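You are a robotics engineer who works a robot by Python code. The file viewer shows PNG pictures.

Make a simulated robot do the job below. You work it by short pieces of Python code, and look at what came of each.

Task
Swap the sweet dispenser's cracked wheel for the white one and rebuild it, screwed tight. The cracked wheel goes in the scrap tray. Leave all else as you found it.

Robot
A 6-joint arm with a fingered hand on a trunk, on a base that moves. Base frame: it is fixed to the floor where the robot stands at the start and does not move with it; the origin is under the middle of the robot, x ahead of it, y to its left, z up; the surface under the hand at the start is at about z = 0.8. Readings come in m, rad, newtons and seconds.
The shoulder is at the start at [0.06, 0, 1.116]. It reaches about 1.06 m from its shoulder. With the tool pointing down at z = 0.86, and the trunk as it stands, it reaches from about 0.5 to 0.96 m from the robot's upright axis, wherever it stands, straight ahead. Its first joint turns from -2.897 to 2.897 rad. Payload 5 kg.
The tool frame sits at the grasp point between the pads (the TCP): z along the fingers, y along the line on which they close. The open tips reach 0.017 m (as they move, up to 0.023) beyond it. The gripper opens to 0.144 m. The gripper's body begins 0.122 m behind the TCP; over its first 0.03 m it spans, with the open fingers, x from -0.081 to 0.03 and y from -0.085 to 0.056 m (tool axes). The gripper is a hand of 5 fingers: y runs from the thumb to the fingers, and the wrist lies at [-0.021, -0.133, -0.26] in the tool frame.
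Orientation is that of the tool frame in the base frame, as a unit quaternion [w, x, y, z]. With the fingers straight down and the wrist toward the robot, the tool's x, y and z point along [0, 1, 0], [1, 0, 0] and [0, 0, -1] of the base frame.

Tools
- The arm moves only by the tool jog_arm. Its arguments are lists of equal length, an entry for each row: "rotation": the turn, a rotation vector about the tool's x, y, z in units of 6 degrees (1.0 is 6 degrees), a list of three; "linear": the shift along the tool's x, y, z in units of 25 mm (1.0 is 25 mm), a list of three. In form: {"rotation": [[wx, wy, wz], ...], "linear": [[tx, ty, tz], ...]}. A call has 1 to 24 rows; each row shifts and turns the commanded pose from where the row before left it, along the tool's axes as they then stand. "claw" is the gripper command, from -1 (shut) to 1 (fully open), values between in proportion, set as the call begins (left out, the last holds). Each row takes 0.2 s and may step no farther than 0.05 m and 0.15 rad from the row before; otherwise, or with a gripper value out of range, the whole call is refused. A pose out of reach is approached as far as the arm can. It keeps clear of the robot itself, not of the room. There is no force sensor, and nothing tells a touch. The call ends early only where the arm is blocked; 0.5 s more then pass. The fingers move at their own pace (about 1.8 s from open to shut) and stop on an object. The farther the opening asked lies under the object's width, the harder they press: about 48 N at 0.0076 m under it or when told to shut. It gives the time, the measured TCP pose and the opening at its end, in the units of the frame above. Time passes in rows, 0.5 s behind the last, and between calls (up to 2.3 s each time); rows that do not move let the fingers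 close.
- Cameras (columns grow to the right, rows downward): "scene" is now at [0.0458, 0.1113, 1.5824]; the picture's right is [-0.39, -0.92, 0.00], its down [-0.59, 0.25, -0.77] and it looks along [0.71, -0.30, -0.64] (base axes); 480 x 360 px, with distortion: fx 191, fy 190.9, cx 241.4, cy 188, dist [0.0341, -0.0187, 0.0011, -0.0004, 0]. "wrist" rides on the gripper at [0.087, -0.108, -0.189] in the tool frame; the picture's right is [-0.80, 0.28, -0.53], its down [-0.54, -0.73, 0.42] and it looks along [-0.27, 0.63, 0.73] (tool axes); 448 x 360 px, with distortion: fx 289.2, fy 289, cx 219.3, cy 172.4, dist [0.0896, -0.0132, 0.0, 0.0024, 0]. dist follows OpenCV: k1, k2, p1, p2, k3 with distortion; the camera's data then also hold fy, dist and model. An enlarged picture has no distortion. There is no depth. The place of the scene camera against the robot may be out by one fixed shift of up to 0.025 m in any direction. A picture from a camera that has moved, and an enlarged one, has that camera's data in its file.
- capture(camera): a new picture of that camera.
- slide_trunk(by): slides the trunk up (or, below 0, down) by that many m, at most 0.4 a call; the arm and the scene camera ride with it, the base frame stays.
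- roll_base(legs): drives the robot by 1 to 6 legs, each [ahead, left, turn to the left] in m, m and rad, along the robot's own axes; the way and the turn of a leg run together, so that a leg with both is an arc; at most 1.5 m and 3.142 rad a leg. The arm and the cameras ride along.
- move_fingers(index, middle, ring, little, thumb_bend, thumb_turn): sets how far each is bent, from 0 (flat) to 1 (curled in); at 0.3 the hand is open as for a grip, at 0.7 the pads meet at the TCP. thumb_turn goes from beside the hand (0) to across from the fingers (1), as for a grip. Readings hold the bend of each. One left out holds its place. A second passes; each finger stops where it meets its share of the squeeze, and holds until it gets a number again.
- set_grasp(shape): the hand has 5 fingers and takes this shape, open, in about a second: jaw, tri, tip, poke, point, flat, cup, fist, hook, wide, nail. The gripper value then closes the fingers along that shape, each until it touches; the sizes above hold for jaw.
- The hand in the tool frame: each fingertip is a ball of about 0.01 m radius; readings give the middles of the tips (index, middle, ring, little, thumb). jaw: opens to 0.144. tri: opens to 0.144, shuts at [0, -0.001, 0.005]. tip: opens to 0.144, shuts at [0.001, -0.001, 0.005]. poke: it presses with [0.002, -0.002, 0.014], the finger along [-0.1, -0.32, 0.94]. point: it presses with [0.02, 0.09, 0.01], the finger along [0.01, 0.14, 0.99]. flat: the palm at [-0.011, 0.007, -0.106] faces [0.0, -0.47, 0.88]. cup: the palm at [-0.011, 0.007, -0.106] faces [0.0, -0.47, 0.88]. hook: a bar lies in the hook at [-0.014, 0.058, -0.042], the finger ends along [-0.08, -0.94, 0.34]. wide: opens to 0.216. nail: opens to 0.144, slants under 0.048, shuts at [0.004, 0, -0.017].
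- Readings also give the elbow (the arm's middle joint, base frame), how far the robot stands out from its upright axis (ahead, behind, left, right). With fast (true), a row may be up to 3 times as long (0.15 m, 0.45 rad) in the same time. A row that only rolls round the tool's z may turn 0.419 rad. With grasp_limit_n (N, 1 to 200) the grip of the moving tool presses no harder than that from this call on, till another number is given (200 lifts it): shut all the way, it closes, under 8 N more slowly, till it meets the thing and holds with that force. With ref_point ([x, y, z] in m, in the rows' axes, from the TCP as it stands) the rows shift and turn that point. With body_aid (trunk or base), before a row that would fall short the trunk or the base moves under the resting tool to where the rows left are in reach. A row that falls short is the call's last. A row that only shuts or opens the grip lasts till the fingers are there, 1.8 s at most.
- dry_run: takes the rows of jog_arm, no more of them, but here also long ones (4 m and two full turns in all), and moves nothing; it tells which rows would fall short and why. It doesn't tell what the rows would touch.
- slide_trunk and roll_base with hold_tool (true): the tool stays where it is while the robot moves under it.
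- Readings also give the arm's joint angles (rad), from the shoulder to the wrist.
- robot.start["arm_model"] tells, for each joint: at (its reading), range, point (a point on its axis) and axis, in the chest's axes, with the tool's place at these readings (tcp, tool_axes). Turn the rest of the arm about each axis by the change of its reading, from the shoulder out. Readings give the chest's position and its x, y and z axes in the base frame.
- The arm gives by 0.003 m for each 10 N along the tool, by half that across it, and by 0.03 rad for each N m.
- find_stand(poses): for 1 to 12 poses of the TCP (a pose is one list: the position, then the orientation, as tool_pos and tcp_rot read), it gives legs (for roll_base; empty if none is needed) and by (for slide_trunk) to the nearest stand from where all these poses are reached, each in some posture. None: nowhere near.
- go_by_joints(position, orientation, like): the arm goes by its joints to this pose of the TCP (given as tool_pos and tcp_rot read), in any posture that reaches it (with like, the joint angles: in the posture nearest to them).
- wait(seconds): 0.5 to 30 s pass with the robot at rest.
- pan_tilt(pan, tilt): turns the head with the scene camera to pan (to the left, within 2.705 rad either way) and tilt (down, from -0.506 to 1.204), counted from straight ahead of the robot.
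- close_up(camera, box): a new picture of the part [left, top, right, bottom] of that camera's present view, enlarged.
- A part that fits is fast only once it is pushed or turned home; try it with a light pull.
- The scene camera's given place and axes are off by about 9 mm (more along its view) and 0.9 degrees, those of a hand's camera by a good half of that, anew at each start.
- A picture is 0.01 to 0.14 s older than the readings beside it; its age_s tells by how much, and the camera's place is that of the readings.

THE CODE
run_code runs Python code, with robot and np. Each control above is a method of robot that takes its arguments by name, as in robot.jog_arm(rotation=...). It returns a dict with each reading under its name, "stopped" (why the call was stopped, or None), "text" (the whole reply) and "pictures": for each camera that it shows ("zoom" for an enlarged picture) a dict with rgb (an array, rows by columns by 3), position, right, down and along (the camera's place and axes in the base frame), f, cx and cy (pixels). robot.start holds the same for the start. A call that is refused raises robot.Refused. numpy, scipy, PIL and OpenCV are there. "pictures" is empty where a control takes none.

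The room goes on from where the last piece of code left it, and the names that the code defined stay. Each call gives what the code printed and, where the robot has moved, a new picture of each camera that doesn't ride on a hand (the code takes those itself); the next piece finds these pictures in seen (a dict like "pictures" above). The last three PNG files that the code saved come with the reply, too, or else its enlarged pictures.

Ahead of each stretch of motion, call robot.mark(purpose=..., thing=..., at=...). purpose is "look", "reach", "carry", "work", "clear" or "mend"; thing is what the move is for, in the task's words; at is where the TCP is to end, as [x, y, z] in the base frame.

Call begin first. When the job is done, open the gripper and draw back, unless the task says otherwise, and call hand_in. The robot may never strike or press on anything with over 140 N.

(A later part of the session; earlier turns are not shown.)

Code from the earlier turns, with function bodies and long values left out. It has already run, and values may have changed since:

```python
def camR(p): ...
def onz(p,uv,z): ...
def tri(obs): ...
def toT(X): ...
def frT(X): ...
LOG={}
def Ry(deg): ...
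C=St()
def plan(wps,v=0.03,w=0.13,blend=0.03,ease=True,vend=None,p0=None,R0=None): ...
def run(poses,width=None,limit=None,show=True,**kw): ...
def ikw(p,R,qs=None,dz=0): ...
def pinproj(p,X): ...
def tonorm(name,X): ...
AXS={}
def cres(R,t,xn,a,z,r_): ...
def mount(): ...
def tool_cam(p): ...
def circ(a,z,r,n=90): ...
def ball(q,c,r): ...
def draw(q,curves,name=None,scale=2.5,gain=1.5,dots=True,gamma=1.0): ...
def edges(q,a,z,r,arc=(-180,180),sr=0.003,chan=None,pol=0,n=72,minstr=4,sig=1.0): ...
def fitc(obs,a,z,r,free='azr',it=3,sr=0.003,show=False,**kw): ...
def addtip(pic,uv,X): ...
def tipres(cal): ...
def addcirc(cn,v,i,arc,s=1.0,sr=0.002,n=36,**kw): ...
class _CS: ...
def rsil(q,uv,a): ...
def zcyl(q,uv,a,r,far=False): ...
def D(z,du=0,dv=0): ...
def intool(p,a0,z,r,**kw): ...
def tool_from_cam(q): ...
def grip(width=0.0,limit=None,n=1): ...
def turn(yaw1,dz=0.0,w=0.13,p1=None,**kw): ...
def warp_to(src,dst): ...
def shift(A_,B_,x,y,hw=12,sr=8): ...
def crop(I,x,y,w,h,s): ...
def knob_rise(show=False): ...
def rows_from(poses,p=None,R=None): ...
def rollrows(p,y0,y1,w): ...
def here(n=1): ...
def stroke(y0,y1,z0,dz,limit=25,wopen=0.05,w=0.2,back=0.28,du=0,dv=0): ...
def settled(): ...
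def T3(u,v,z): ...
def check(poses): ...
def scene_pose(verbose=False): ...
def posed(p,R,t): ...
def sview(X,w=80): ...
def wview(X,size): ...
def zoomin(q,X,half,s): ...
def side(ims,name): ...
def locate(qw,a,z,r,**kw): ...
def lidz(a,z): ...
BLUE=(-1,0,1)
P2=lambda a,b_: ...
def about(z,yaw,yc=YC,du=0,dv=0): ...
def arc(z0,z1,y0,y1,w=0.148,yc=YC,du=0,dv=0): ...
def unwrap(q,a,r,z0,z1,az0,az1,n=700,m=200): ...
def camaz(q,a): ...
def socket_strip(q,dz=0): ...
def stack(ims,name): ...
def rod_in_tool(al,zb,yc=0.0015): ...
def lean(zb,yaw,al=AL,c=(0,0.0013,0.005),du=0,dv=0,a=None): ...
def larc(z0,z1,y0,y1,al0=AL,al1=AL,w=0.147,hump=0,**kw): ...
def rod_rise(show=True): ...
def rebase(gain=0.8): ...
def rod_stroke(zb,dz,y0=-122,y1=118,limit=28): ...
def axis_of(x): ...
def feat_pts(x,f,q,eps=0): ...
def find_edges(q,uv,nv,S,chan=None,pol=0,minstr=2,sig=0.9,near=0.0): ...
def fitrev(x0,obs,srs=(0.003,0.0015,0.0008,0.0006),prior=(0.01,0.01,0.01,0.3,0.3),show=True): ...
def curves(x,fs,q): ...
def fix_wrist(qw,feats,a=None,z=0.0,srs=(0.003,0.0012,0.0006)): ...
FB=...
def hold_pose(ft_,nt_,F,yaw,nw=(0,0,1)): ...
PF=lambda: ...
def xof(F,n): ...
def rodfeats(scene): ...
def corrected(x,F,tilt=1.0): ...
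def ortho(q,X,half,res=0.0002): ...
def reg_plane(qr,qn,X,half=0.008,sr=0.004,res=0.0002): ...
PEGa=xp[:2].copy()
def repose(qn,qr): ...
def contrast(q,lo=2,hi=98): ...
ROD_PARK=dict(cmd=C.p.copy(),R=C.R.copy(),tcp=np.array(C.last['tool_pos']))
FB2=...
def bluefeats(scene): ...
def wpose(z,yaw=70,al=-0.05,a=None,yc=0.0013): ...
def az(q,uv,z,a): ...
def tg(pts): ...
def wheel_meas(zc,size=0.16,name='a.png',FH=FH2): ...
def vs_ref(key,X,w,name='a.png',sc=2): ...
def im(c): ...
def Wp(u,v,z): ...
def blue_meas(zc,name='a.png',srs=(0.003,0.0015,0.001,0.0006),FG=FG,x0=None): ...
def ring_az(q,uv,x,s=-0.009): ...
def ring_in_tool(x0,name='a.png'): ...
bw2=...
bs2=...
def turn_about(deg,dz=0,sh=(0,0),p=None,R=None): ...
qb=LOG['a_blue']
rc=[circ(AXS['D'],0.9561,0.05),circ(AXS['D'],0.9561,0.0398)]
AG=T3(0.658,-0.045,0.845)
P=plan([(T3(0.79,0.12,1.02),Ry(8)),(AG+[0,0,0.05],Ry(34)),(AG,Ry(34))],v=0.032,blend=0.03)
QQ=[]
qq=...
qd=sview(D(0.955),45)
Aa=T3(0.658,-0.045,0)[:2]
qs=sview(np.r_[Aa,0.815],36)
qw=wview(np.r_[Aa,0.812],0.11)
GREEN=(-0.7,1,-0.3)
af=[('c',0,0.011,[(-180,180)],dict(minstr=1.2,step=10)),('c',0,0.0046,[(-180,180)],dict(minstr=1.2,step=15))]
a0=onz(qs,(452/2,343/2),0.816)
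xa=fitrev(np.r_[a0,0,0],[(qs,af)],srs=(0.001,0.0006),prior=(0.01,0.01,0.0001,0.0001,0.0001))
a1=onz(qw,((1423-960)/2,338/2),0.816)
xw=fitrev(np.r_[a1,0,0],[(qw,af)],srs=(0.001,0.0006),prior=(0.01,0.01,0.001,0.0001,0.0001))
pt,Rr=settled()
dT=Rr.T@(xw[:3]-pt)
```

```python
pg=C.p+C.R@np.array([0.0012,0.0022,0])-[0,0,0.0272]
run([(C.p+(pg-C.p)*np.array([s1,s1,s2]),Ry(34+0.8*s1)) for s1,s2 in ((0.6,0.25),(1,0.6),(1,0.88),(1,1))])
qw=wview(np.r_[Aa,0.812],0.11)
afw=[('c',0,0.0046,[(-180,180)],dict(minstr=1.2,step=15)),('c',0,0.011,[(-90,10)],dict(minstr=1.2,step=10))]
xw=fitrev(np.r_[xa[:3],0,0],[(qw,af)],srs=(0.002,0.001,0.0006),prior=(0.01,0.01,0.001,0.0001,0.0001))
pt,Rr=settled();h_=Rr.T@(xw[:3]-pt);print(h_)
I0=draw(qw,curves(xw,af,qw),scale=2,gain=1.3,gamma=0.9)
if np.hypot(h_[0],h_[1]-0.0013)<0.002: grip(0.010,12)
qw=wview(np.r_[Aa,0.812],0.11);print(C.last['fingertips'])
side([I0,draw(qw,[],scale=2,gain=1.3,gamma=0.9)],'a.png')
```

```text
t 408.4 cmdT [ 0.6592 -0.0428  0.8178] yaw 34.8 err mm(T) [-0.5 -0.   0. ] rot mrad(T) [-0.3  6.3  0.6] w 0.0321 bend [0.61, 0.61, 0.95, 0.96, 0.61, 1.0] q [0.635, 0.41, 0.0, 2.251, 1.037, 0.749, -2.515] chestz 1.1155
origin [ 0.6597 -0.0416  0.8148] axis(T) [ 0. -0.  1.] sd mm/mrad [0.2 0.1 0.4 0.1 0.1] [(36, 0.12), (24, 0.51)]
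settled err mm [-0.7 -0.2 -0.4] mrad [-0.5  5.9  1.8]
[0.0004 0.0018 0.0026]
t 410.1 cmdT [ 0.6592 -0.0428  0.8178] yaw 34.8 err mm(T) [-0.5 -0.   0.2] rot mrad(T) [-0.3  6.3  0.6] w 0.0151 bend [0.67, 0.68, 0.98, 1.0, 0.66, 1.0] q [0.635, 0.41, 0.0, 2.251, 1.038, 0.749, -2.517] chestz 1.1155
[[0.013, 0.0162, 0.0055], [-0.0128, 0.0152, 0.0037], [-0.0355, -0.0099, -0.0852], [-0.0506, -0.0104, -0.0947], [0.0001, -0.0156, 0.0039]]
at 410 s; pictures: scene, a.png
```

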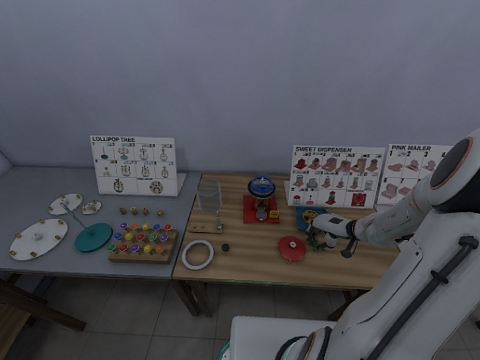

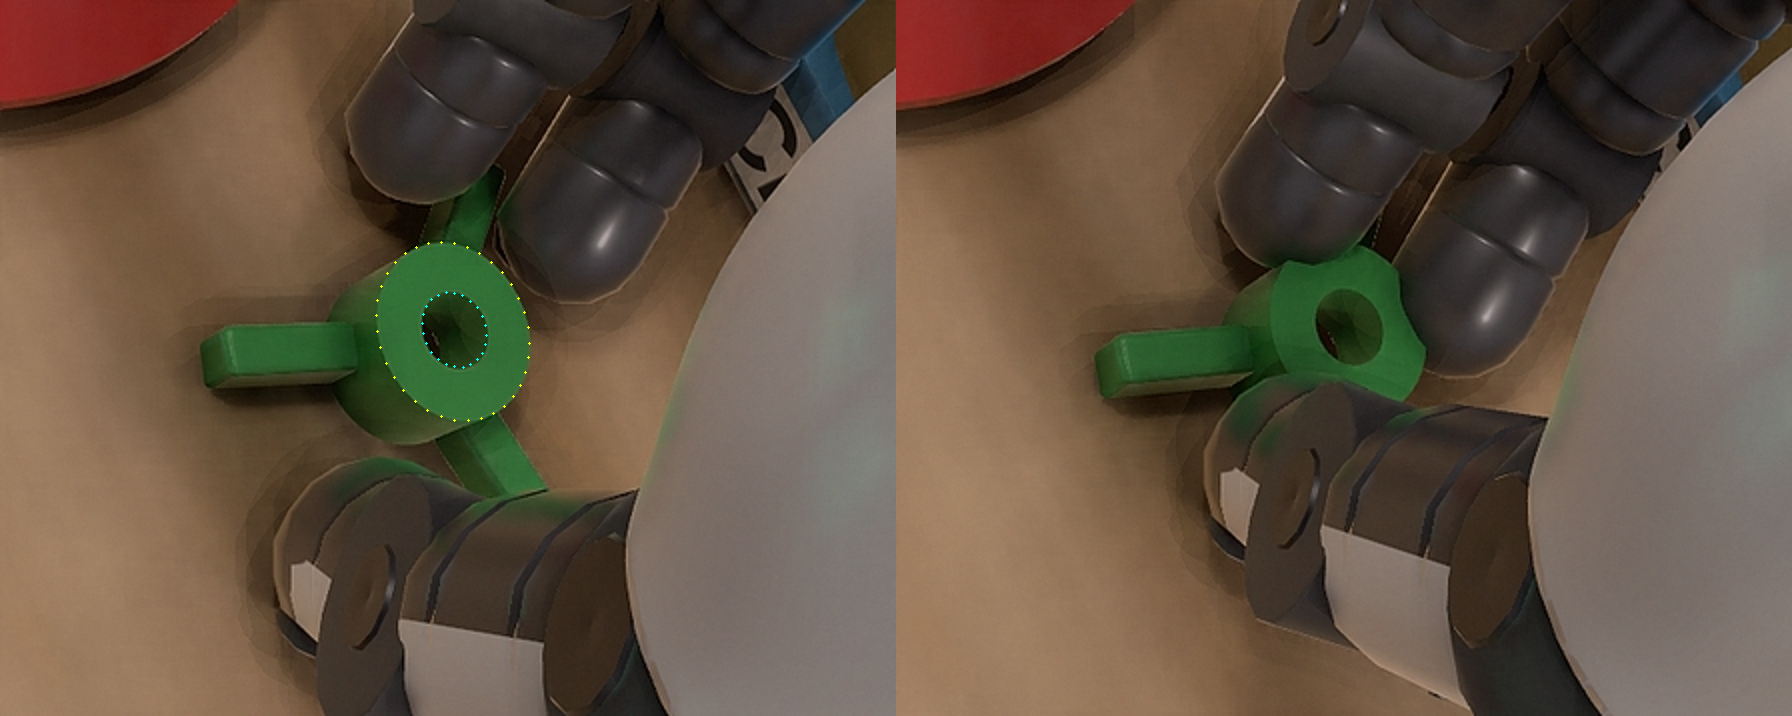

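```python
pe,Re=about(1.009,34.5,0.0013)
robot.mark(purpose='carry',thing='agitator',at=list(map(float,about(0.977,34.5,0.0013)[0])))
P=plan([(C.p+[0,0,0.06],Re),(T3(0.80,0.11,1.025),Re),(pe+[0,0,0.025],Re),(pe,Re)],v=0.027,blend=0.025,p0=C.p+[0,0,0.005],R0=C.R)
P=[(C.p+[0,0,0.005],C.R.copy())]+P
check(P);run(P);scene_pose()
print(FB,FB2)
qs=sview(D(0.985),36); qw0=wview(D(0.975),0.16)
xb=fitrev(np.r_[D(0.9561,-0.002),0,0],[(LOG['b_blue'],bs2),(qw0,bw2)],srs=(0.003,0.0015,0.001,0.0006),prior=(0.01,0.01,0.01,0.01,0.01))
side([draw(qs,[circ(AXS['D'],0.987,0.003,12)],scale=2,gain=1.5,gamma=0.8),draw(qw0,curves(xb,bw2,qw0)+[circ(AXS['D'],0.987,0.003,12),circ(AXS['D'],0.961,0.012,30),circ(AXS['D'],0.9306,0.054)],scale=2,gain=1.5,gamma=0.8)],'a.png')
```

```text
rows 19 ik err 0.0000 lo [ 0.01  0.15  0.    1.7   0.41  0.71 -2.51] hi [ 0.64  0.4   0.    2.26  1.03  0.81 -1.22]
t 415.0 cmdT [0.8769 0.1895 1.009 ] yaw 34.5 err mm(T) [-0.3 -0.2 -0.9] rot mrad(T) [5.  2.7 5.8] w 0.0135 bend [0.67, 0.68, 1.0, 1.0, 0.66, 1.0] q [0.016, 0.36, 0.0, 1.717, 0.468, 0.721, -1.26] chestz 1.1158
[('c', 0.9561, 0.0398, (-100, 100), {'chan': (-1, 0, 1), 'pol': 1, 'minstr': 5}), ('c', 0.9561, 0.05, [(95, 265)], {'chan': (-1, 0, 1), 'pol': -1, 'minstr': 5})] [('c', 0.9561, 0.0398, (-180, 180), {'chan': (-1, 0, 1), 'pol': 1, 'minstr': 5}), ('c', 0.9561, 0.05, [(95, 265)], {'chan': (-1, 0, 1), 'pol': -1, 'minstr': 5})]
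origin [0.8765 0.1902 0.9545] axis(T) [-0.015   0.0023  0.9999] sd mm/mrad [0.1 0.1 0.2 1.8 1.7] [(30, 0.24), (46, 0.3), (32, 0.26), (7, 0.58), (11, 0.88), (2, 0.82)]
at 415 s; pictures: scene, a.png
```

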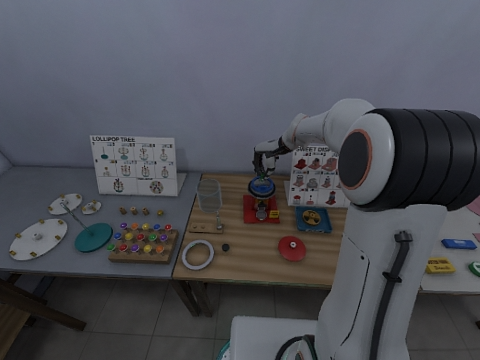

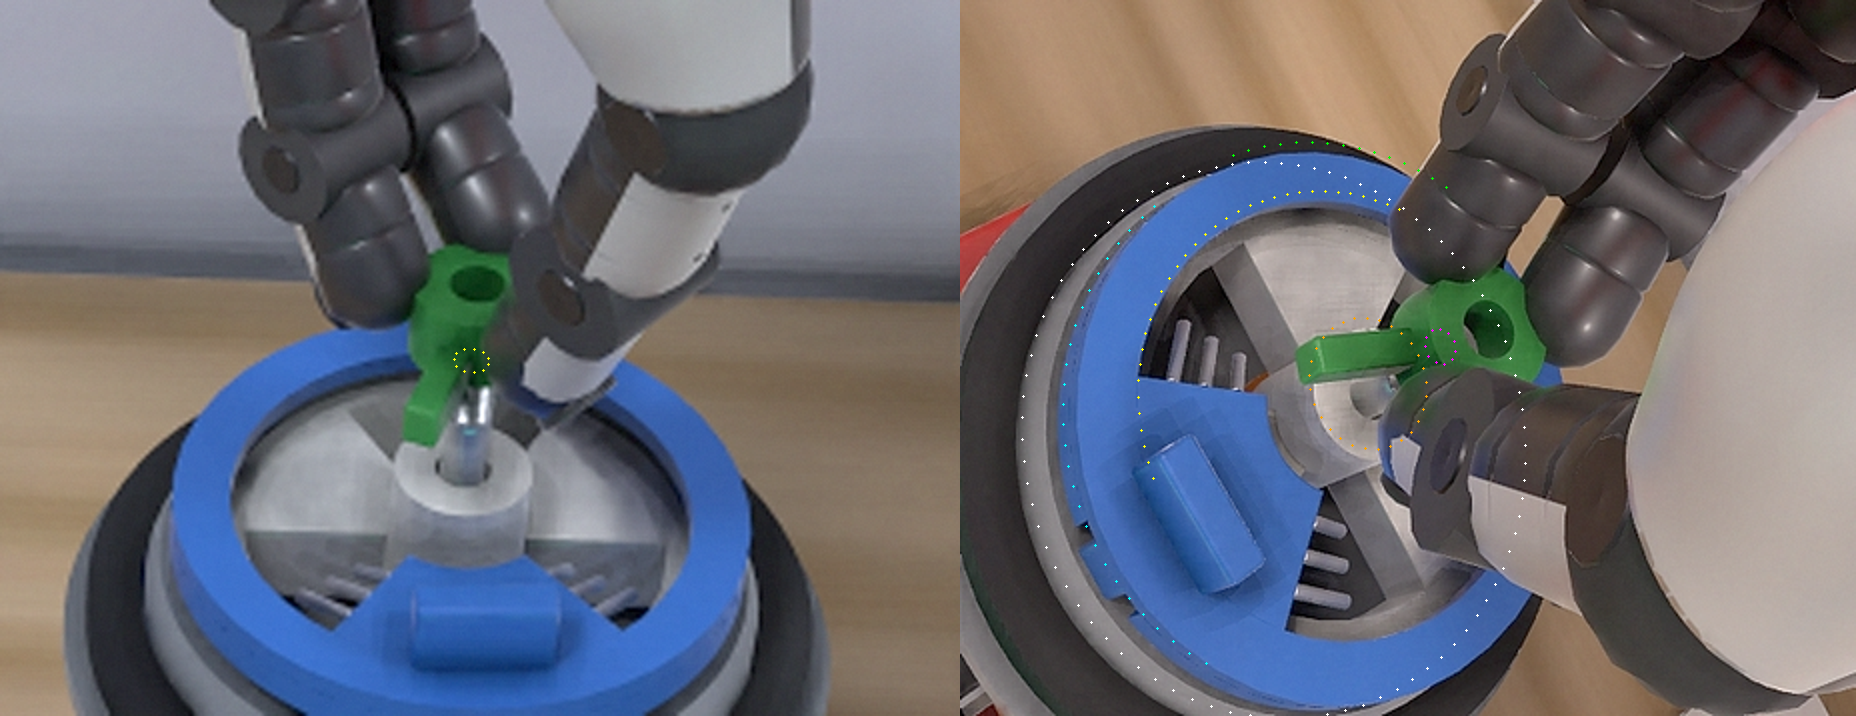

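```python
FG2=[('c',0.9306,0.054,(-75,45),dict(chan=(1,1,1),pol=-1,minstr=2)),('c',0.961,0.012,(-70,50),dict(chan=(1,1,1),minstr=1.5,step=10)),('c',0.9258,0.0645,(-110,20),dict(chan=(1,1,1),pol=1,minstr=2))]
def fixw(q,feats,srs=(0.004,0.002,0.001,0.0006),a=None,z=0.0,pr=0.002,d0=(0,0,0)):
    a=AXS['D'] if a is None else a
    x=fitrev(np.r_[np.r_[a,z]+frT(d0),0,0],[(q,feats)],srs=srs,prior=(pr,pr,pr,1e-5,1e-5),show=False);sh=np.r_[a,z]-x[:3]
    print('wrist shift mm',np.round(toT(sh)*1e3,1));return posed(q,camR(q),q['position']+sh)
qw=fixw(qw0,FG2,srs=(0.002,0.001,0.0006),d0=(-0.001,-0.002,0))
bw3=[('c',0,0.0398,[(-130,-15),(55,110)],dict(chan=BLUE,pol=1,minstr=4,step=4)),('c',-0.009,0.05,[(-72,5),(35,60)],dict(chan=BLUE,pol=-1,minstr=4,step=4)),('c',0,0.05,[(-135,-88)],dict(chan=BLUE,pol=-1,minstr=4,step=4))]
xb=fitrev(np.r_[D(0.955,-0.002),0,0],[(LOG['b_blue'],bs2),(qw,bw3)],srs=(0.003,0.0015,0.001,0.0006),prior=(0.01,0.01,0.01,0.01,0.01))
Xb,e_=tri([(qs,(478/2,284/2)),(qw,((1489-960)/2,328/2))]);print('bore top',toT(Xb),e_)
afs=[('c',0,0.0046,[(-180,180)],dict(minstr=1.2,step=15)),('c',-0.015,0.011,[(-90,-45)],dict(chan=GREEN,pol=-1,minstr=2,step=8)),('c',0,0.011,[(170,215)],dict(chan=GREEN,pol=-1,minstr=2,step=10))]
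afw=[('c',0,0.0046,[(-180,180)],dict(minstr=1.2,step=15)),('c',0,0.011,[(-50,30)],dict(minstr=1.0,step=10)),('c',-0.015,0.011,[(-70,-20)],dict(chan=GREEN,pol=-1,minstr=2,step=10))]
xa=fitrev(np.r_[Xb,0,0],[(qs,afs),(qw,afw)],srs=(0.0015,0.001,0.0006))
qz=repose(wview(D(1.0),0.07),qw);qsz=sview(D(1.0),20)
side([draw(qsz,curves(xa,afs,qsz)+[circ(AXS['D'],0.987,0.003,12)],scale=2,gain=1.8,gamma=0.8),draw(qz,curves(xa,afw,qz)+[circ(AXS['D'],0.987,0.003,12),circ(AXS['D'],0.961,0.012,30)],scale=2,gain=1.8,gamma=0.8)],'a.png')
draw(qw,curves(xb,bw3,qw)+curves(np.r_[AXS['D'],0,0,0],FG2,qw),'b.png',scale=2,gain=1.5,gamma=0.8)
```

```text
wrist shift mm [ 2.1  1.8 -3. ]
origin [0.8755 0.1903 0.9553] axis(T) [-0.0117  0.0024  0.9999] sd mm/mrad [0.1 0.  0.1 1.6 1.5] [(30, 0.16), (46, 0.33), (32, 0.14), (38, 0.72), (22, 0.51), (4, 1.61)]
bore top [0.8736 0.1913 1.0077] [0.00027388340679712164, 0.0002738834067970867]
origin [0.8734 0.1914 1.0081] axis(T) [0.0247 0.0742 0.9969] sd mm/mrad [ 0.2  0.1  0.2  9.4 11.6] [(24, 0.24), (3, 0.64), (2, 0.13), (22, 0.34), (8, 0.74), (2, 0.65)]
at 415 s; pictures: a.png, b.png
```

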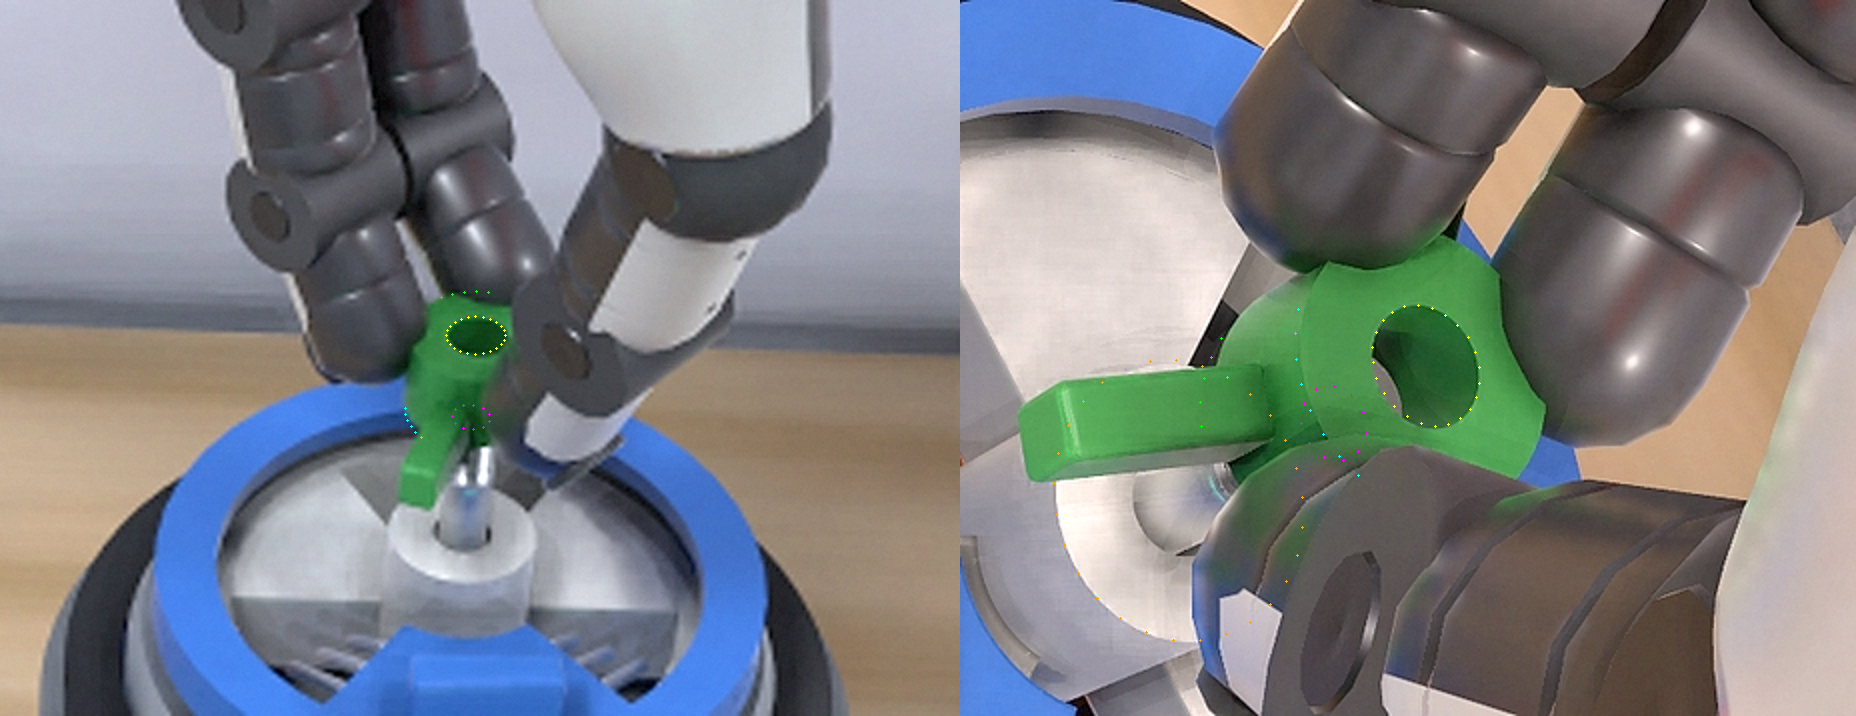

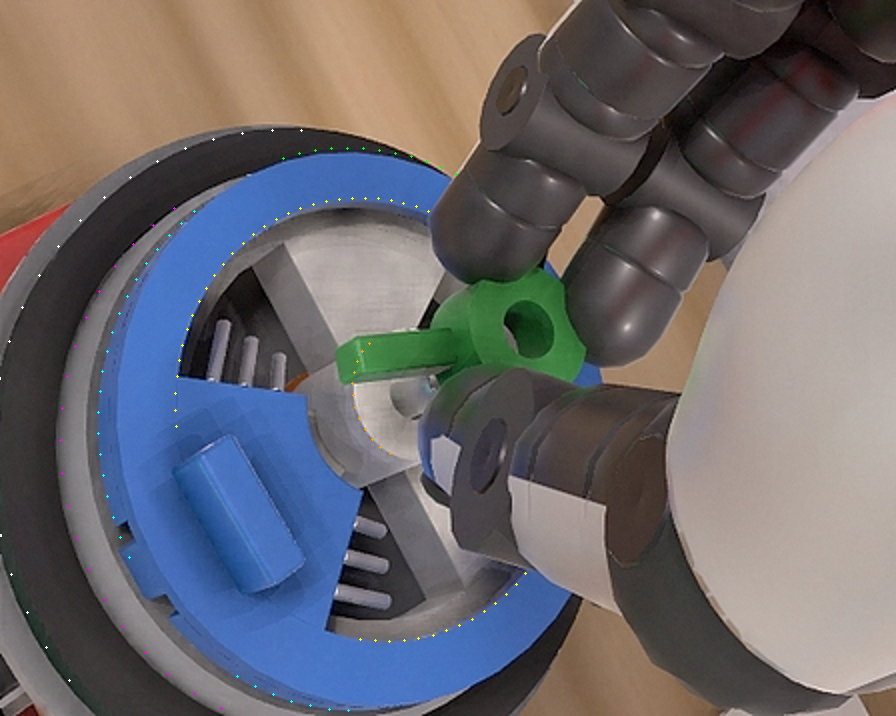

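```python
bw3=[('c',0,0.0398,[(-130,-15),(60,110)],dict(chan=BLUE,pol=1,minstr=4,step=4)),('c',-0.009,0.05,[(-65,5),(38,60)],dict(chan=BLUE,pol=-1,minstr=4,step=4)),('c',0,0.05,[(-135,-88),(80,105)],dict(chan=BLUE,pol=-1,minstr=4,step=4))]
xbw=fitrev(np.r_[D(0.955,-0.002,-0.001),0,0],[(qw0,bw3)],srs=(0.005,0.003,0.0015,0.001,0.0006),prior=(0.01,0.01,0.01,0.001,0.001))
FG3=[('c',0.9306,0.054,(-75,45),dict(chan=(1,1,1),pol=-1,minstr=2)),('c',0.9258,0.0645,(-110,20),dict(chan=(1,1,1),pol=1,minstr=2))]
d0=toT(xbw[:3]-D(0.955,-0.002,0))
xg=fitrev(np.r_[np.r_[AXS['D'],0]+frT(d0),0,0],[(qw0,FG3)],srs=(0.002,0.001,0.0006),prior=(0.01,0.01,0.01,1e-5,1e-5))
xh=fitrev(np.r_[np.r_[AXS['D'],0]+frT(d0),0,0],[(qw0,FG2[1:2])],srs=(0.002,0.001,0.0006),prior=(0.01,0.01,0.0005,1e-5,1e-5))
draw(qw0,curves(xbw,bw3,qw0)+curves(xg,FG3,qw0)+curves(xh,FG2[1:2],qw0),'b.png',scale=3,gain=1.5,gamma=0.8)
settled()
```

```text
origin [0.8741 0.1885 0.9561] axis(T) [-0.0002 -0.0002  1.    ] sd mm/mrad [0.1 0.  0.1 0.8 0.9] [(39, 0.12), (20, 0.25), (19, 0.18)]
origin [ 0.8764  0.1884 -0.0016] axis(T) [0. 0. 1.] sd mm/mrad [0.3 0.1 1.  0.  0. ] [(19, 0.11), (11, 0.24)]
origin [0.8775 0.19   0.0011] axis(T) [0. 0. 1.] sd mm/mrad [0.2 0.1 0.4 0.  0. ] [(7, 0.24)]
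settled err mm [-2.3 -1.6 -1.3] mrad [3.9 3.5 6.1]
at 415 s; pictures: b.png
```

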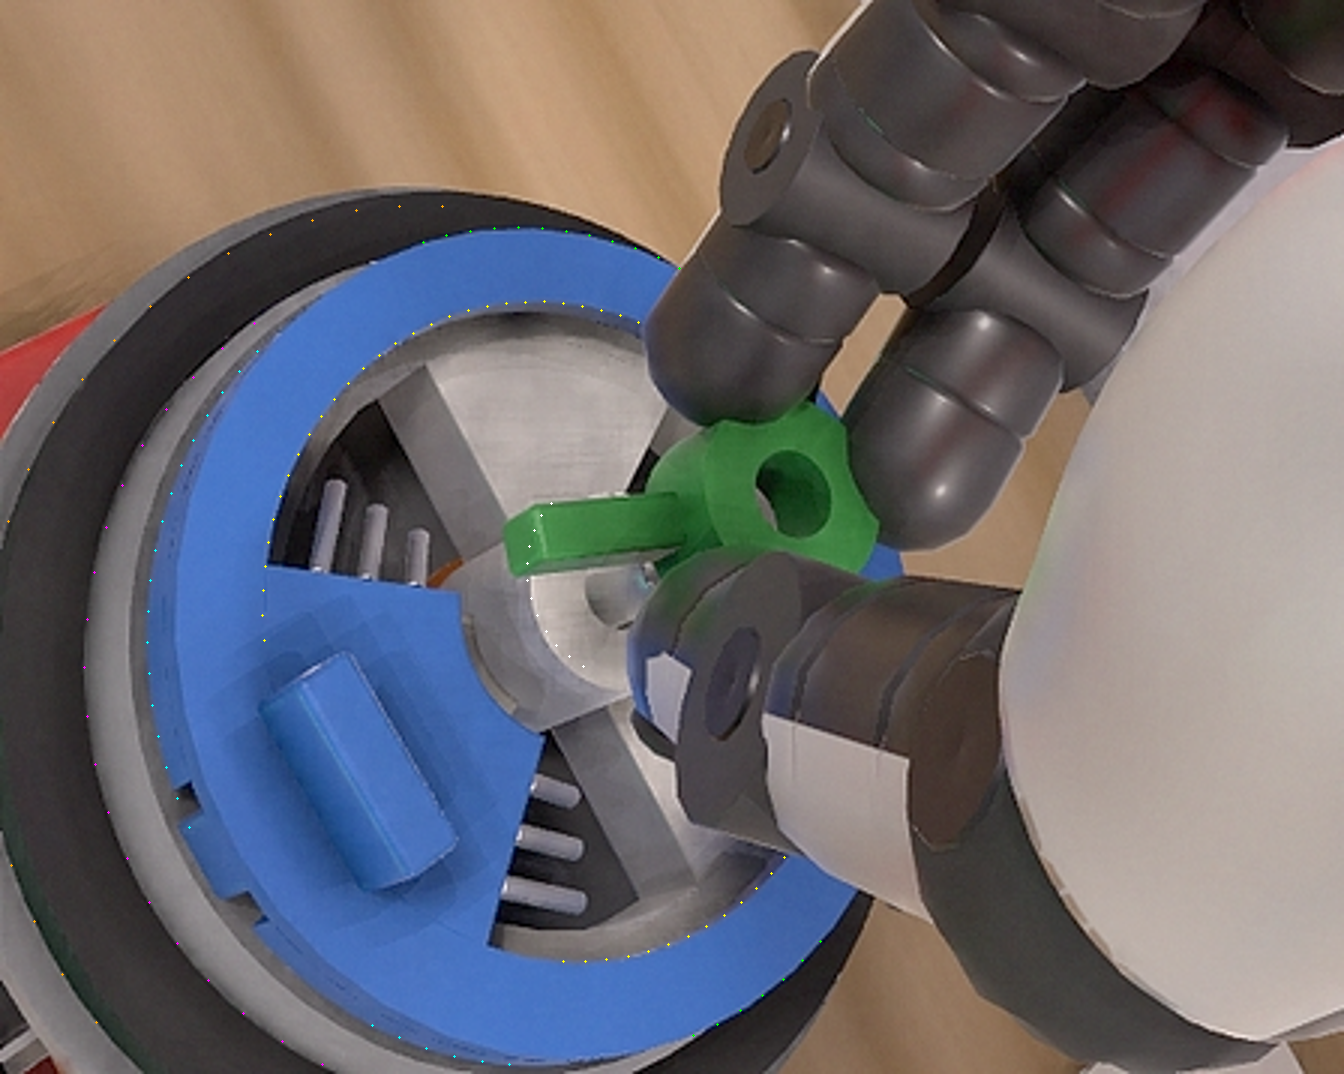

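```python
qw=posed(qw0,camR(qw0),qw0['position']+frT([0.0019,0.0019,-0.0005]))
qz=repose(qz,qw)
afw=[('c',0,0.0047,[(-180,180)],dict(minstr=1.2,step=15)),('c',0,0.011,[(-45,30)],dict(minstr=0.8,step=8)),('c',0,0.011,[(-128,-105),(128,150)],dict(chan=GREEN,pol=-1,minstr=2,step=6)),('c',-0.015,0.011,[(-75,-25)],dict(chan=GREEN,pol=-1,minstr=2,step=8)),('c',-0.015,0.0047,[(170,235)],dict(chan=GREEN,pol=1,minstr=2,step=12))]
X0=onz(qz,((1426-960)/2,367/2),1.006)
xa=fitrev(np.r_[X0,-0.05,0.05],[(qz,afw)],srs=(0.0015,0.001,0.0006,0.0004),prior=(0.01,0.01,0.0004,0.3,0.3))
xs_=fitrev(np.r_[onz(qsz,(476/2,336/2),1.006),xa[3:]],[(qsz,afs)],srs=(0.001,0.0006),prior=(0.01,0.01,0.0001,0.01,0.01))
pt,Rr=tool_from_cam(qw);print('in tool',Rr.T@(xa[:3]-pt),Rr.T@axis_of(xa))
side([draw(qsz,curves(xs_,afs,qsz)+[circ(AXS['D'],0.987,0.003,12)],scale=2,gain=1.8,gamma=0.8),draw(qz,curves(xa,afw,qz)+[circ(AXS['D'],0.987,0.003,24),circ(AXS['D'],0.961,0.012,30)],scale=2,gain=1.8,gamma=0.8)],'a.png')
```

```text
origin [0.8764 0.1913 1.0061] axis(T) [0.0193 0.0019 0.9998] sd mm/mrad [0.2 0.1 0.3 6.6 6.8] [(24, 0.22), (8, 0.13), (4, 0.23), 0, 0]
origin [0.8756 0.1909 1.006 ] axis(T) [-0.0017  0.0579  0.9983] sd mm/mrad [0.1 0.1 0.1 9.8 7. ] [(24, 0.24), (6, 0.76), (2, 0.22)]
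in tool [0.0013 0.0007 0.0011] [-0.0043  0.0163 -0.9999]
at 415 s; pictures: a.png
```

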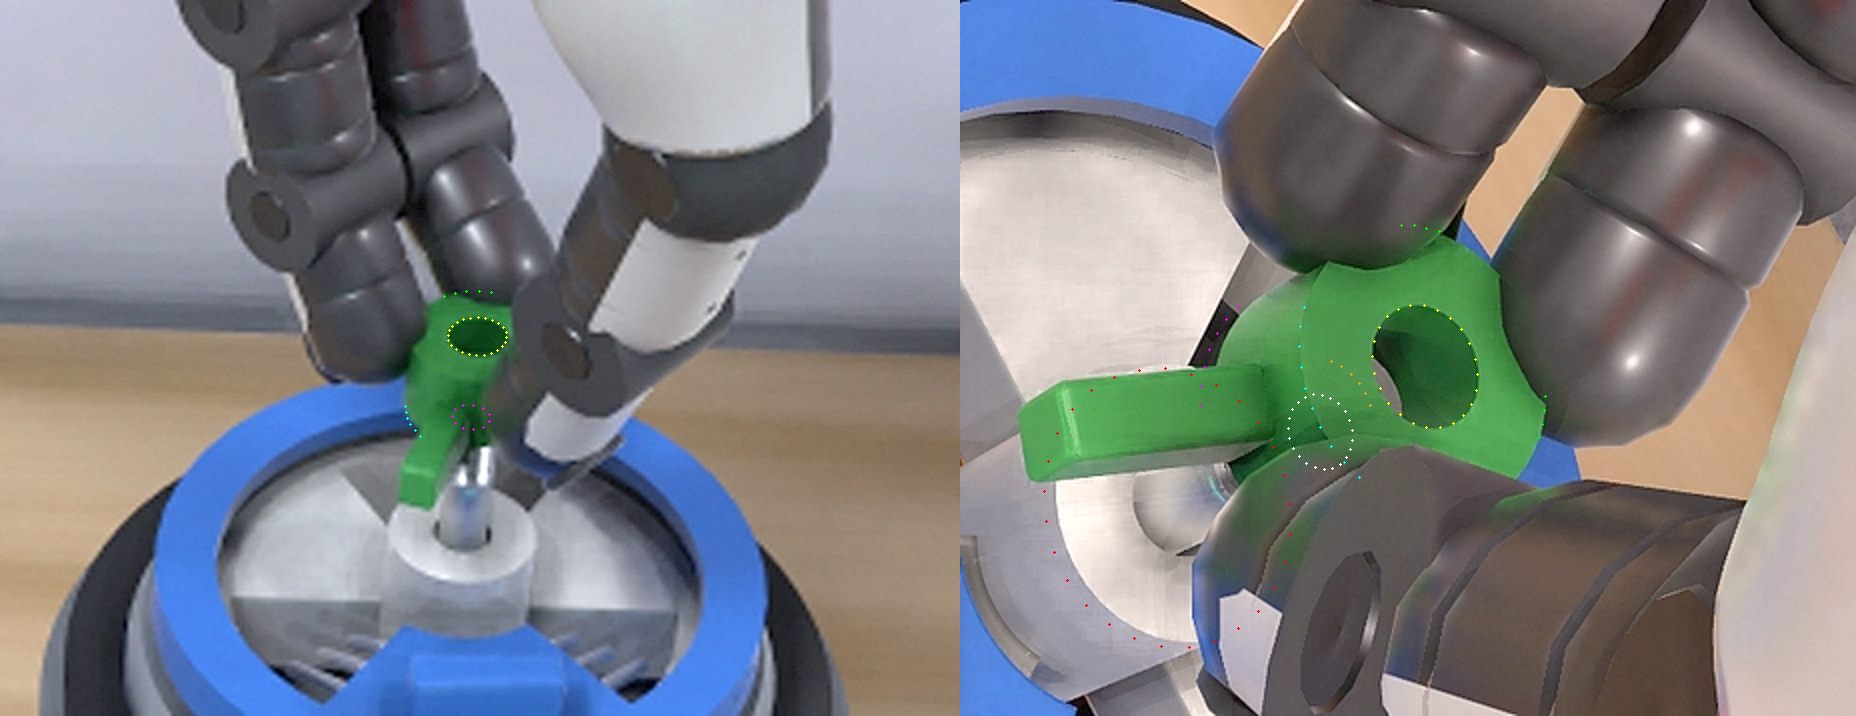

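```python
p1=C.p+frT([0,-0.0007,0])
run([(p1-[0,0,d],C.R.copy()) for d in (0.002,0.0055,0.009)]);settled()
qz=wview(D(0.99),0.07);qsz=sview(D(0.99),22)
side([draw(qsz,[circ(AXS['D'],0.987,0.003,12),circ(AXS['D'],0.9947,0.0047,24)],scale=2,gain=1.8,gamma=0.8),draw(qz,[circ(AXS['D'],0.987,0.003,24),circ(AXS['D'],0.961,0.012,30)],scale=2,gain=1.8,gamma=0.8)],'a.png')
```

```text
t 415.9 cmdT [0.8769 0.1888 1.    ] yaw 34.5 err mm(T) [-0.9 -0.5 -0.1] rot mrad(T) [5.5 4.6 5.8] w 0.0135 bend [0.67, 0.68, 1.0, 1.0, 0.66, 1.0] q [0.017, 0.372, 0.0, 1.723, 0.489, 0.707, -1.278] chestz 1.1157
settled err mm [-0.5 -0.6 -1.5] mrad [4.9 3.9 6.7]
at 416 s; pictures: scene, a.png
```

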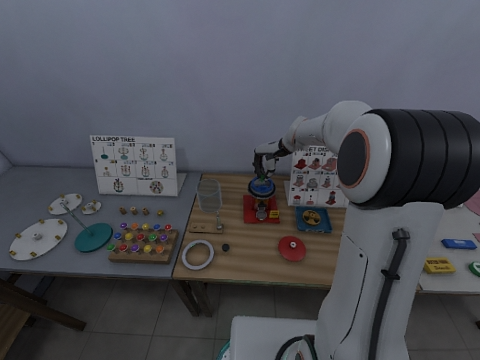

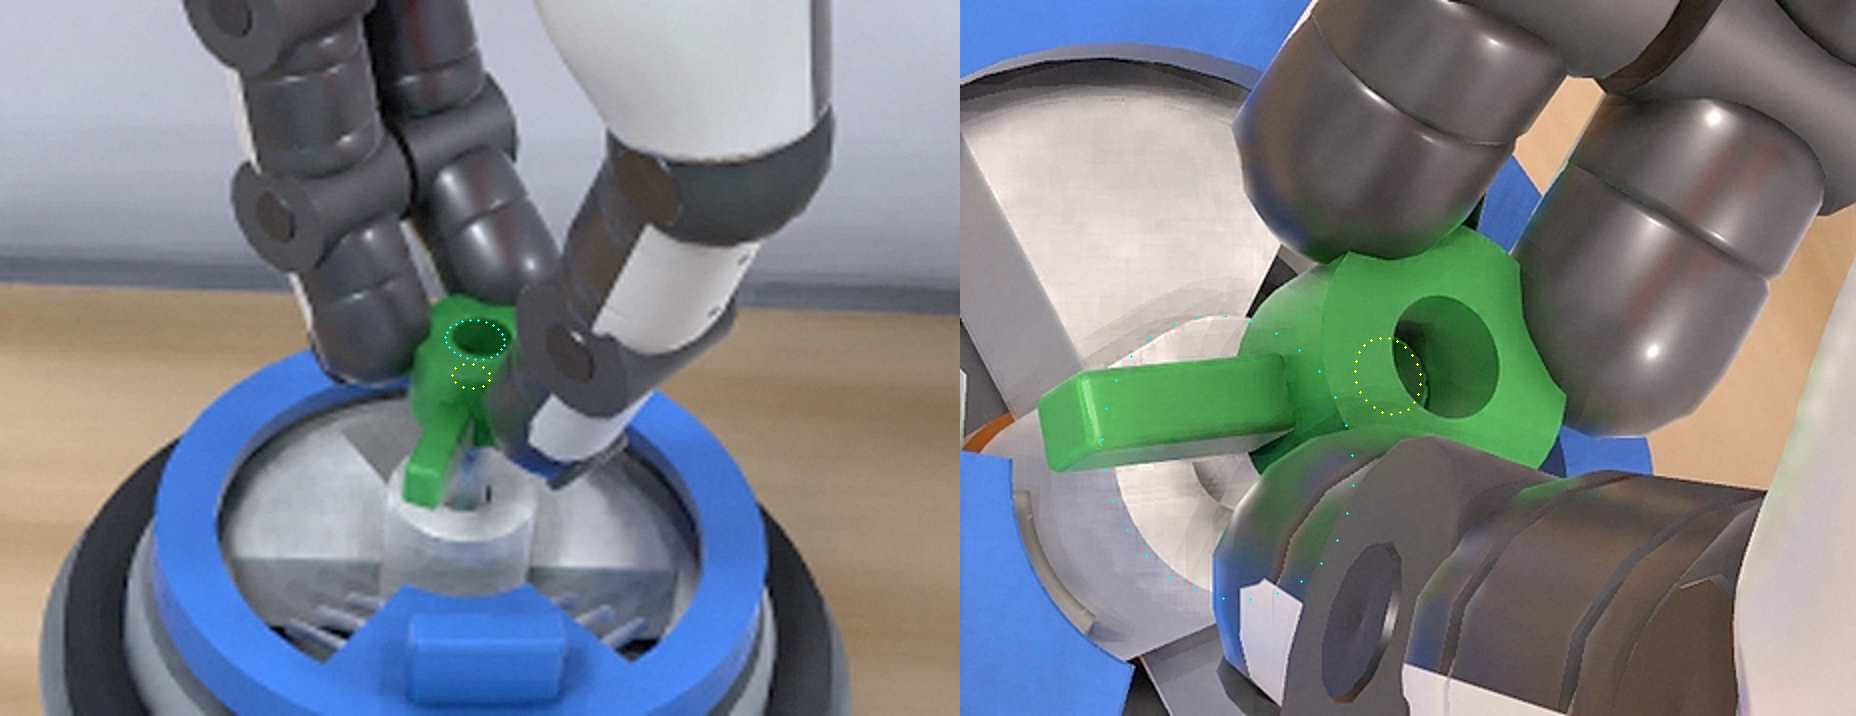

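```python
p1=C.p+frT([0,0.0004,0])
run([(p1-[0,0,d],C.R.copy()) for d in (0.003,0.009,0.015,0.0195,0.022)]);settled()
qz=wview(D(0.97),0.09);qsz=sview(D(0.97),28)
cs=[circ(AXS['D'],0.987,0.003,12),circ(AXS['D'],0.973,0.011,30),circ(AXS['D'],0.961,0.012,30)]
side([draw(qsz,cs,scale=2,gain=1.8,gamma=0.8),draw(qz,cs,scale=2,gain=1.8,gamma=0.8)],'a.png')
draw(zoomin(LOG['a_ag'],D(0.97),70,1),cs,'b.png',scale=5,gain=1.6,gamma=0.8)
```

```text
t 417.1 cmdT [0.8769 0.1892 0.978 ] yaw 34.5 err mm(T) [-1.2 -1.3 -1.1] rot mrad(T) [5.  2.7 7.1] w 0.0142 bend [0.68, 0.68, 1.0, 1.0, 0.66, 1.0] q [0.016, 0.396, 0.0, 1.744, 0.543, 0.663, -1.316] chestz 1.1158
settled err mm [-0.5 -0.5 -0.1] mrad [5.1 2.  6.6]
Traceback (most recent call last):
  File "code155", line 7, in <module>
    draw(zoomin(LOG['a_ag'],D(0.97),70,1),cs,'b.png',scale=5,gain=1.6,gamma=0.8)
         ~~~~~~^^^^^^^^^^^^^^^^^^^^^^^^^^
  File "code36", line 29, in zoomin
    u,v=pinproj(q,np.array(X))[0];h,w=q['rgb'].shape[:2];x0=int(np.clip(u-half,0,w-2*half));y0=int(np.clip(v-half,0,h-2*half));r=dict(q);r['rgb']=q['rgb'][y0:y0+2*half,x0:x0+2*half];r['cx']=q['cx']-x0;r['cy']=q['cy']-y0;return r
        ~~~~~~~^^^^^^^^^^^^^^^
  File "code17", line 8, in pinproj
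    c=(np.atleast_2d(X)-p['position'])@camR(p); return c[:,:2]/c[:,2:]*p['f']+[p['cx'],p['cy']]
                        ~^^^^^^^^^^^^
KeyError: 'position'
at 417 s; pictures: scene, a.png
```

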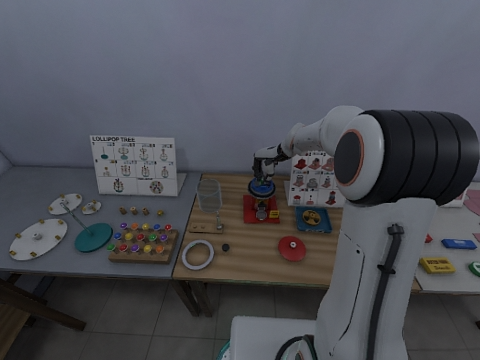

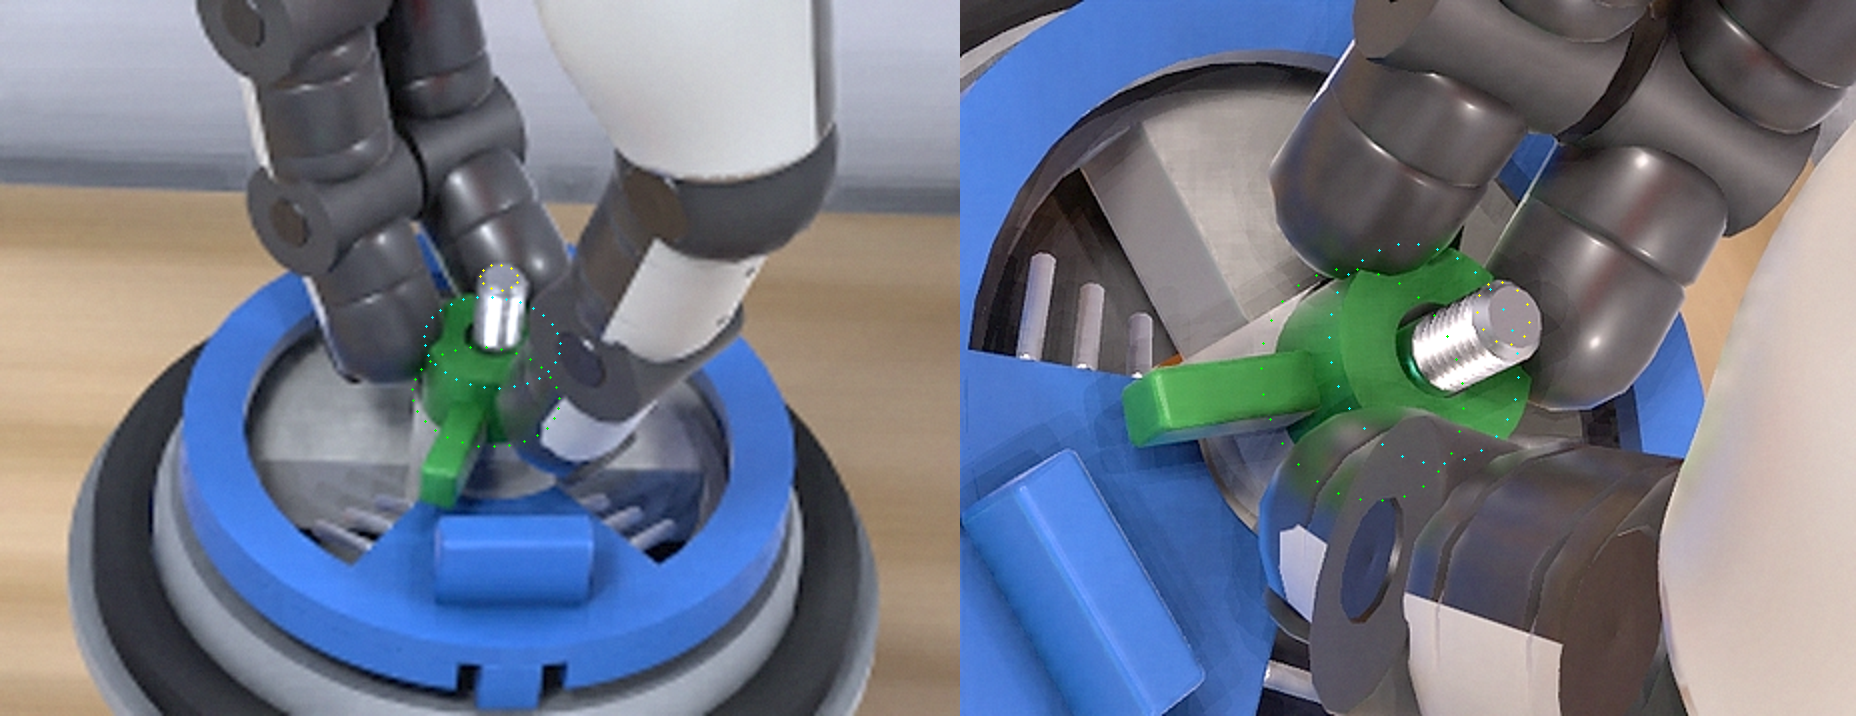

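```python
qr=sview(np.r_[PEGa,0.87],50)
xr=fitrev(np.r_[PEGa,0.811,0,0],[(qr,rodfeats(True))],srs=(0.002,0.001,0.0006),prior=(0.002,0.002,0.0001,0.02,0.02))
print(ROD_PARK)
robot.mark(purpose='clear',thing='agitator',at=list(map(float,D(1.02))))
run([(C.p-[0,0,0.0012],C.R.copy())])
run(here(2),width=0.028)
Rr_=Ry(90);pr_=np.r_[xr[:2],0.862]-Rr_@np.array([0,0.0013,0])
robot.mark(purpose='reach',thing='rod',at=list(map(float,np.r_[pr_[:2],0.827])))
P1=[(C.p+[0,0,d],C.R.copy()) for d in (0.008,0.026)]
run(P1,show=False)
P=plan([(C.p+[0,0,0.02],Ry(36)),(np.r_[pr_[:2],1.0],Rr_),(pr_,Rr_)],v=0.03,blend=0.025)
check(P)
for p_,R_ in P: print(toT(p_),end=' ')
run(P,width=0.038);scene_pose()
qd=sview(D(0.965),45);LOG['b_ag']=qd
print(LOG['a_ag'].keys())
qs=sview(np.r_[PEGa,0.85],50); qw=wview(np.r_[PEGa,0.84],0.12)
side([draw(qs,curves(xr,rodfeats(True),qs),scale=2,gain=1.5,gamma=0.8),draw(qw,curves(xr,rodfeats(False),qw),scale=2,gain=1.5,gamma=0.8)],'a.png')
```

```text
origin [0.7189 0.3785 0.811 ] axis(T) [0.0082 0.0026 1.    ] sd mm/mrad [0.1 0.1 0.1 1.8 1.6] [(13, 0.28), (13, 0.18), (14, 0.75), (10, 0.1), (12, 1.06), (21, 0.17)]
{'cmd': array([0.81  , 0.0648, 0.8271]), 'R': array([[-0.9202,  0.3898,  0.0356],
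       [ 0.3909,  0.92  ,  0.0286],
       [-0.0216,  0.0402, -0.999 ]]), 'tcp': array([0.8086, 0.0653, 0.8265])}
t 417.6 cmdT [0.8769 0.1892 0.9768] yaw 34.5 err mm(T) [-1.2 -1.7 -0.2] rot mrad(T) [6.9 2.2 7.1] w 0.0142 bend [0.68, 0.68, 1.0, 1.0, 0.66, 1.0] q [0.016, 0.396, 0.0, 1.745, 0.546, 0.661, -1.319] chestz 1.1158
t 419.3 cmdT [0.8769 0.1892 0.9768] yaw 34.5 err mm(T) [-0.3 -0.3 -1.1] rot mrad(T) [5.  2.7 7.1] w 0.0268 bend [0.62, 0.62, 0.95, 0.96, 0.62, 1.0] q [0.016, 0.4, 0.0, 1.745, 0.55, 0.658, -1.321] chestz 1.1158
rows 15 ik err 0.0000 lo [-0.28  0.3   0.    1.7   0.45  0.74 -2.25] hi [ 0.01  0.54  0.    1.86  0.71  1.13 -1.26]
[0.8765 0.1897 1.0169] [0.8613 0.2077 1.0206] [0.8424 0.2303 1.0178] [0.8235 0.2528 1.0151] [0.8045 0.2753 1.0124] [0.7856 0.2978 1.0096] [0.7667 0.3203 1.0069] [0.7478 0.3428 1.0042] [0.7294 0.3647 1.0006] [0.7197 0.3763 0.9849] [0.7189 0.3772 0.9565] [0.7189 0.3772 0.927 ] [0.7189 0.3772 0.8974] [0.7189 0.3772 0.8723] [0.7189 0.3772 0.862 ] t 423.6 cmdT [0.7189 0.3772 0.862 ] yaw 90.0 err mm(T) [-1.4 -0.8 -1.5] rot mrad(T) [-3.2  5.5  4.2] w 0.0356 bend [0.59, 0.59, 0.95, 0.96, 0.6, 1.0] q [-0.276, 0.538, 0.0, 1.862, 0.693, 0.93, -2.239] chestz 1.1158
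dict_keys(['qs', 'qw'])
at 424 s; pictures: scene, a.png
```

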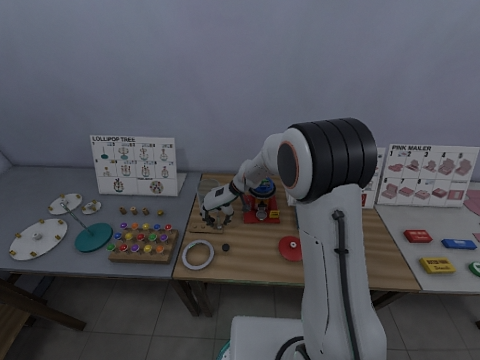

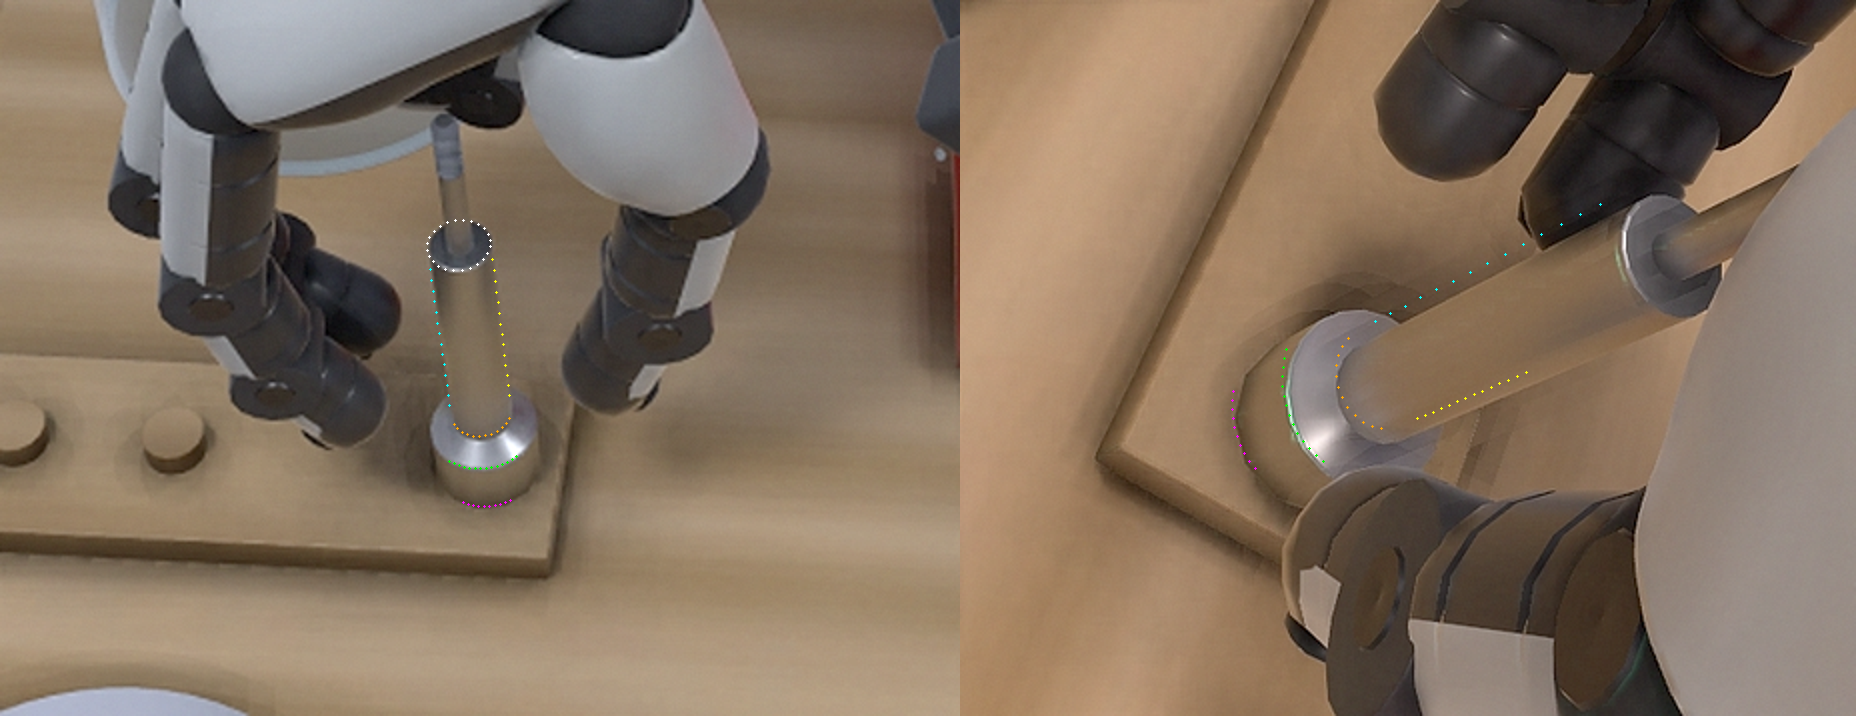

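```python
rfw=[('s',(0.026,0.07),0.007,1,{}),('s',(0.026,0.07),0.007,-1,{}),('c',0.0163,0.0124,(-100,20),{}),('c',0.0215,0.007,(-70,70),dict(step=12)),('c',0.085,0.007,(-150,60),dict(step=12))]
xw=fitrev(np.r_[xr[:3]+frT([0.0015,-0.002,0]),0,0],[(qw,rfw)],srs=(0.003,0.0015,0.001,0.0006),prior=(0.004,0.004,0.001,0.01,0.01))
pt,Rr=settled();h_=Rr.T@(xw[:3]+0.0105*axis_of(xw)-pt);print(h_)
I0=draw(qw,curves(xw,rfw,qw),scale=2,gain=1.5,gamma=0.8)
ea=LOG['a_ag']['qs'];cs=[circ(AXS['D'],0.987,0.003,12),circ(AXS['D'],0.973,0.011,30)]
side([I0,draw(zoomin(qd,D(0.965),110,1),cs,scale=3.2,gain=1.6,gamma=0.8),draw(zoomin(ea,D(0.965),int(110*ea['f']/qd['f']),1),cs,scale=3.2*qd['f']/ea['f'],gain=1.6,gamma=0.8)],'a.png')
```

```text
origin [0.72   0.3771 0.8107] axis(T) [0.0104 0.0087 0.9999] sd mm/mrad [0.2 0.1 0.4 1.4 2.1] [(13, 0.05), (14, 0.11), (19, 0.19), (12, 1.19), (17, 0.14)]
settled err mm [-1.5 -0.3 -0.7] mrad [-1.8  6.2  4.1]
[-0.003   0.0004  0.0401]
at 424 s; pictures: none, as the robot has not moved
```

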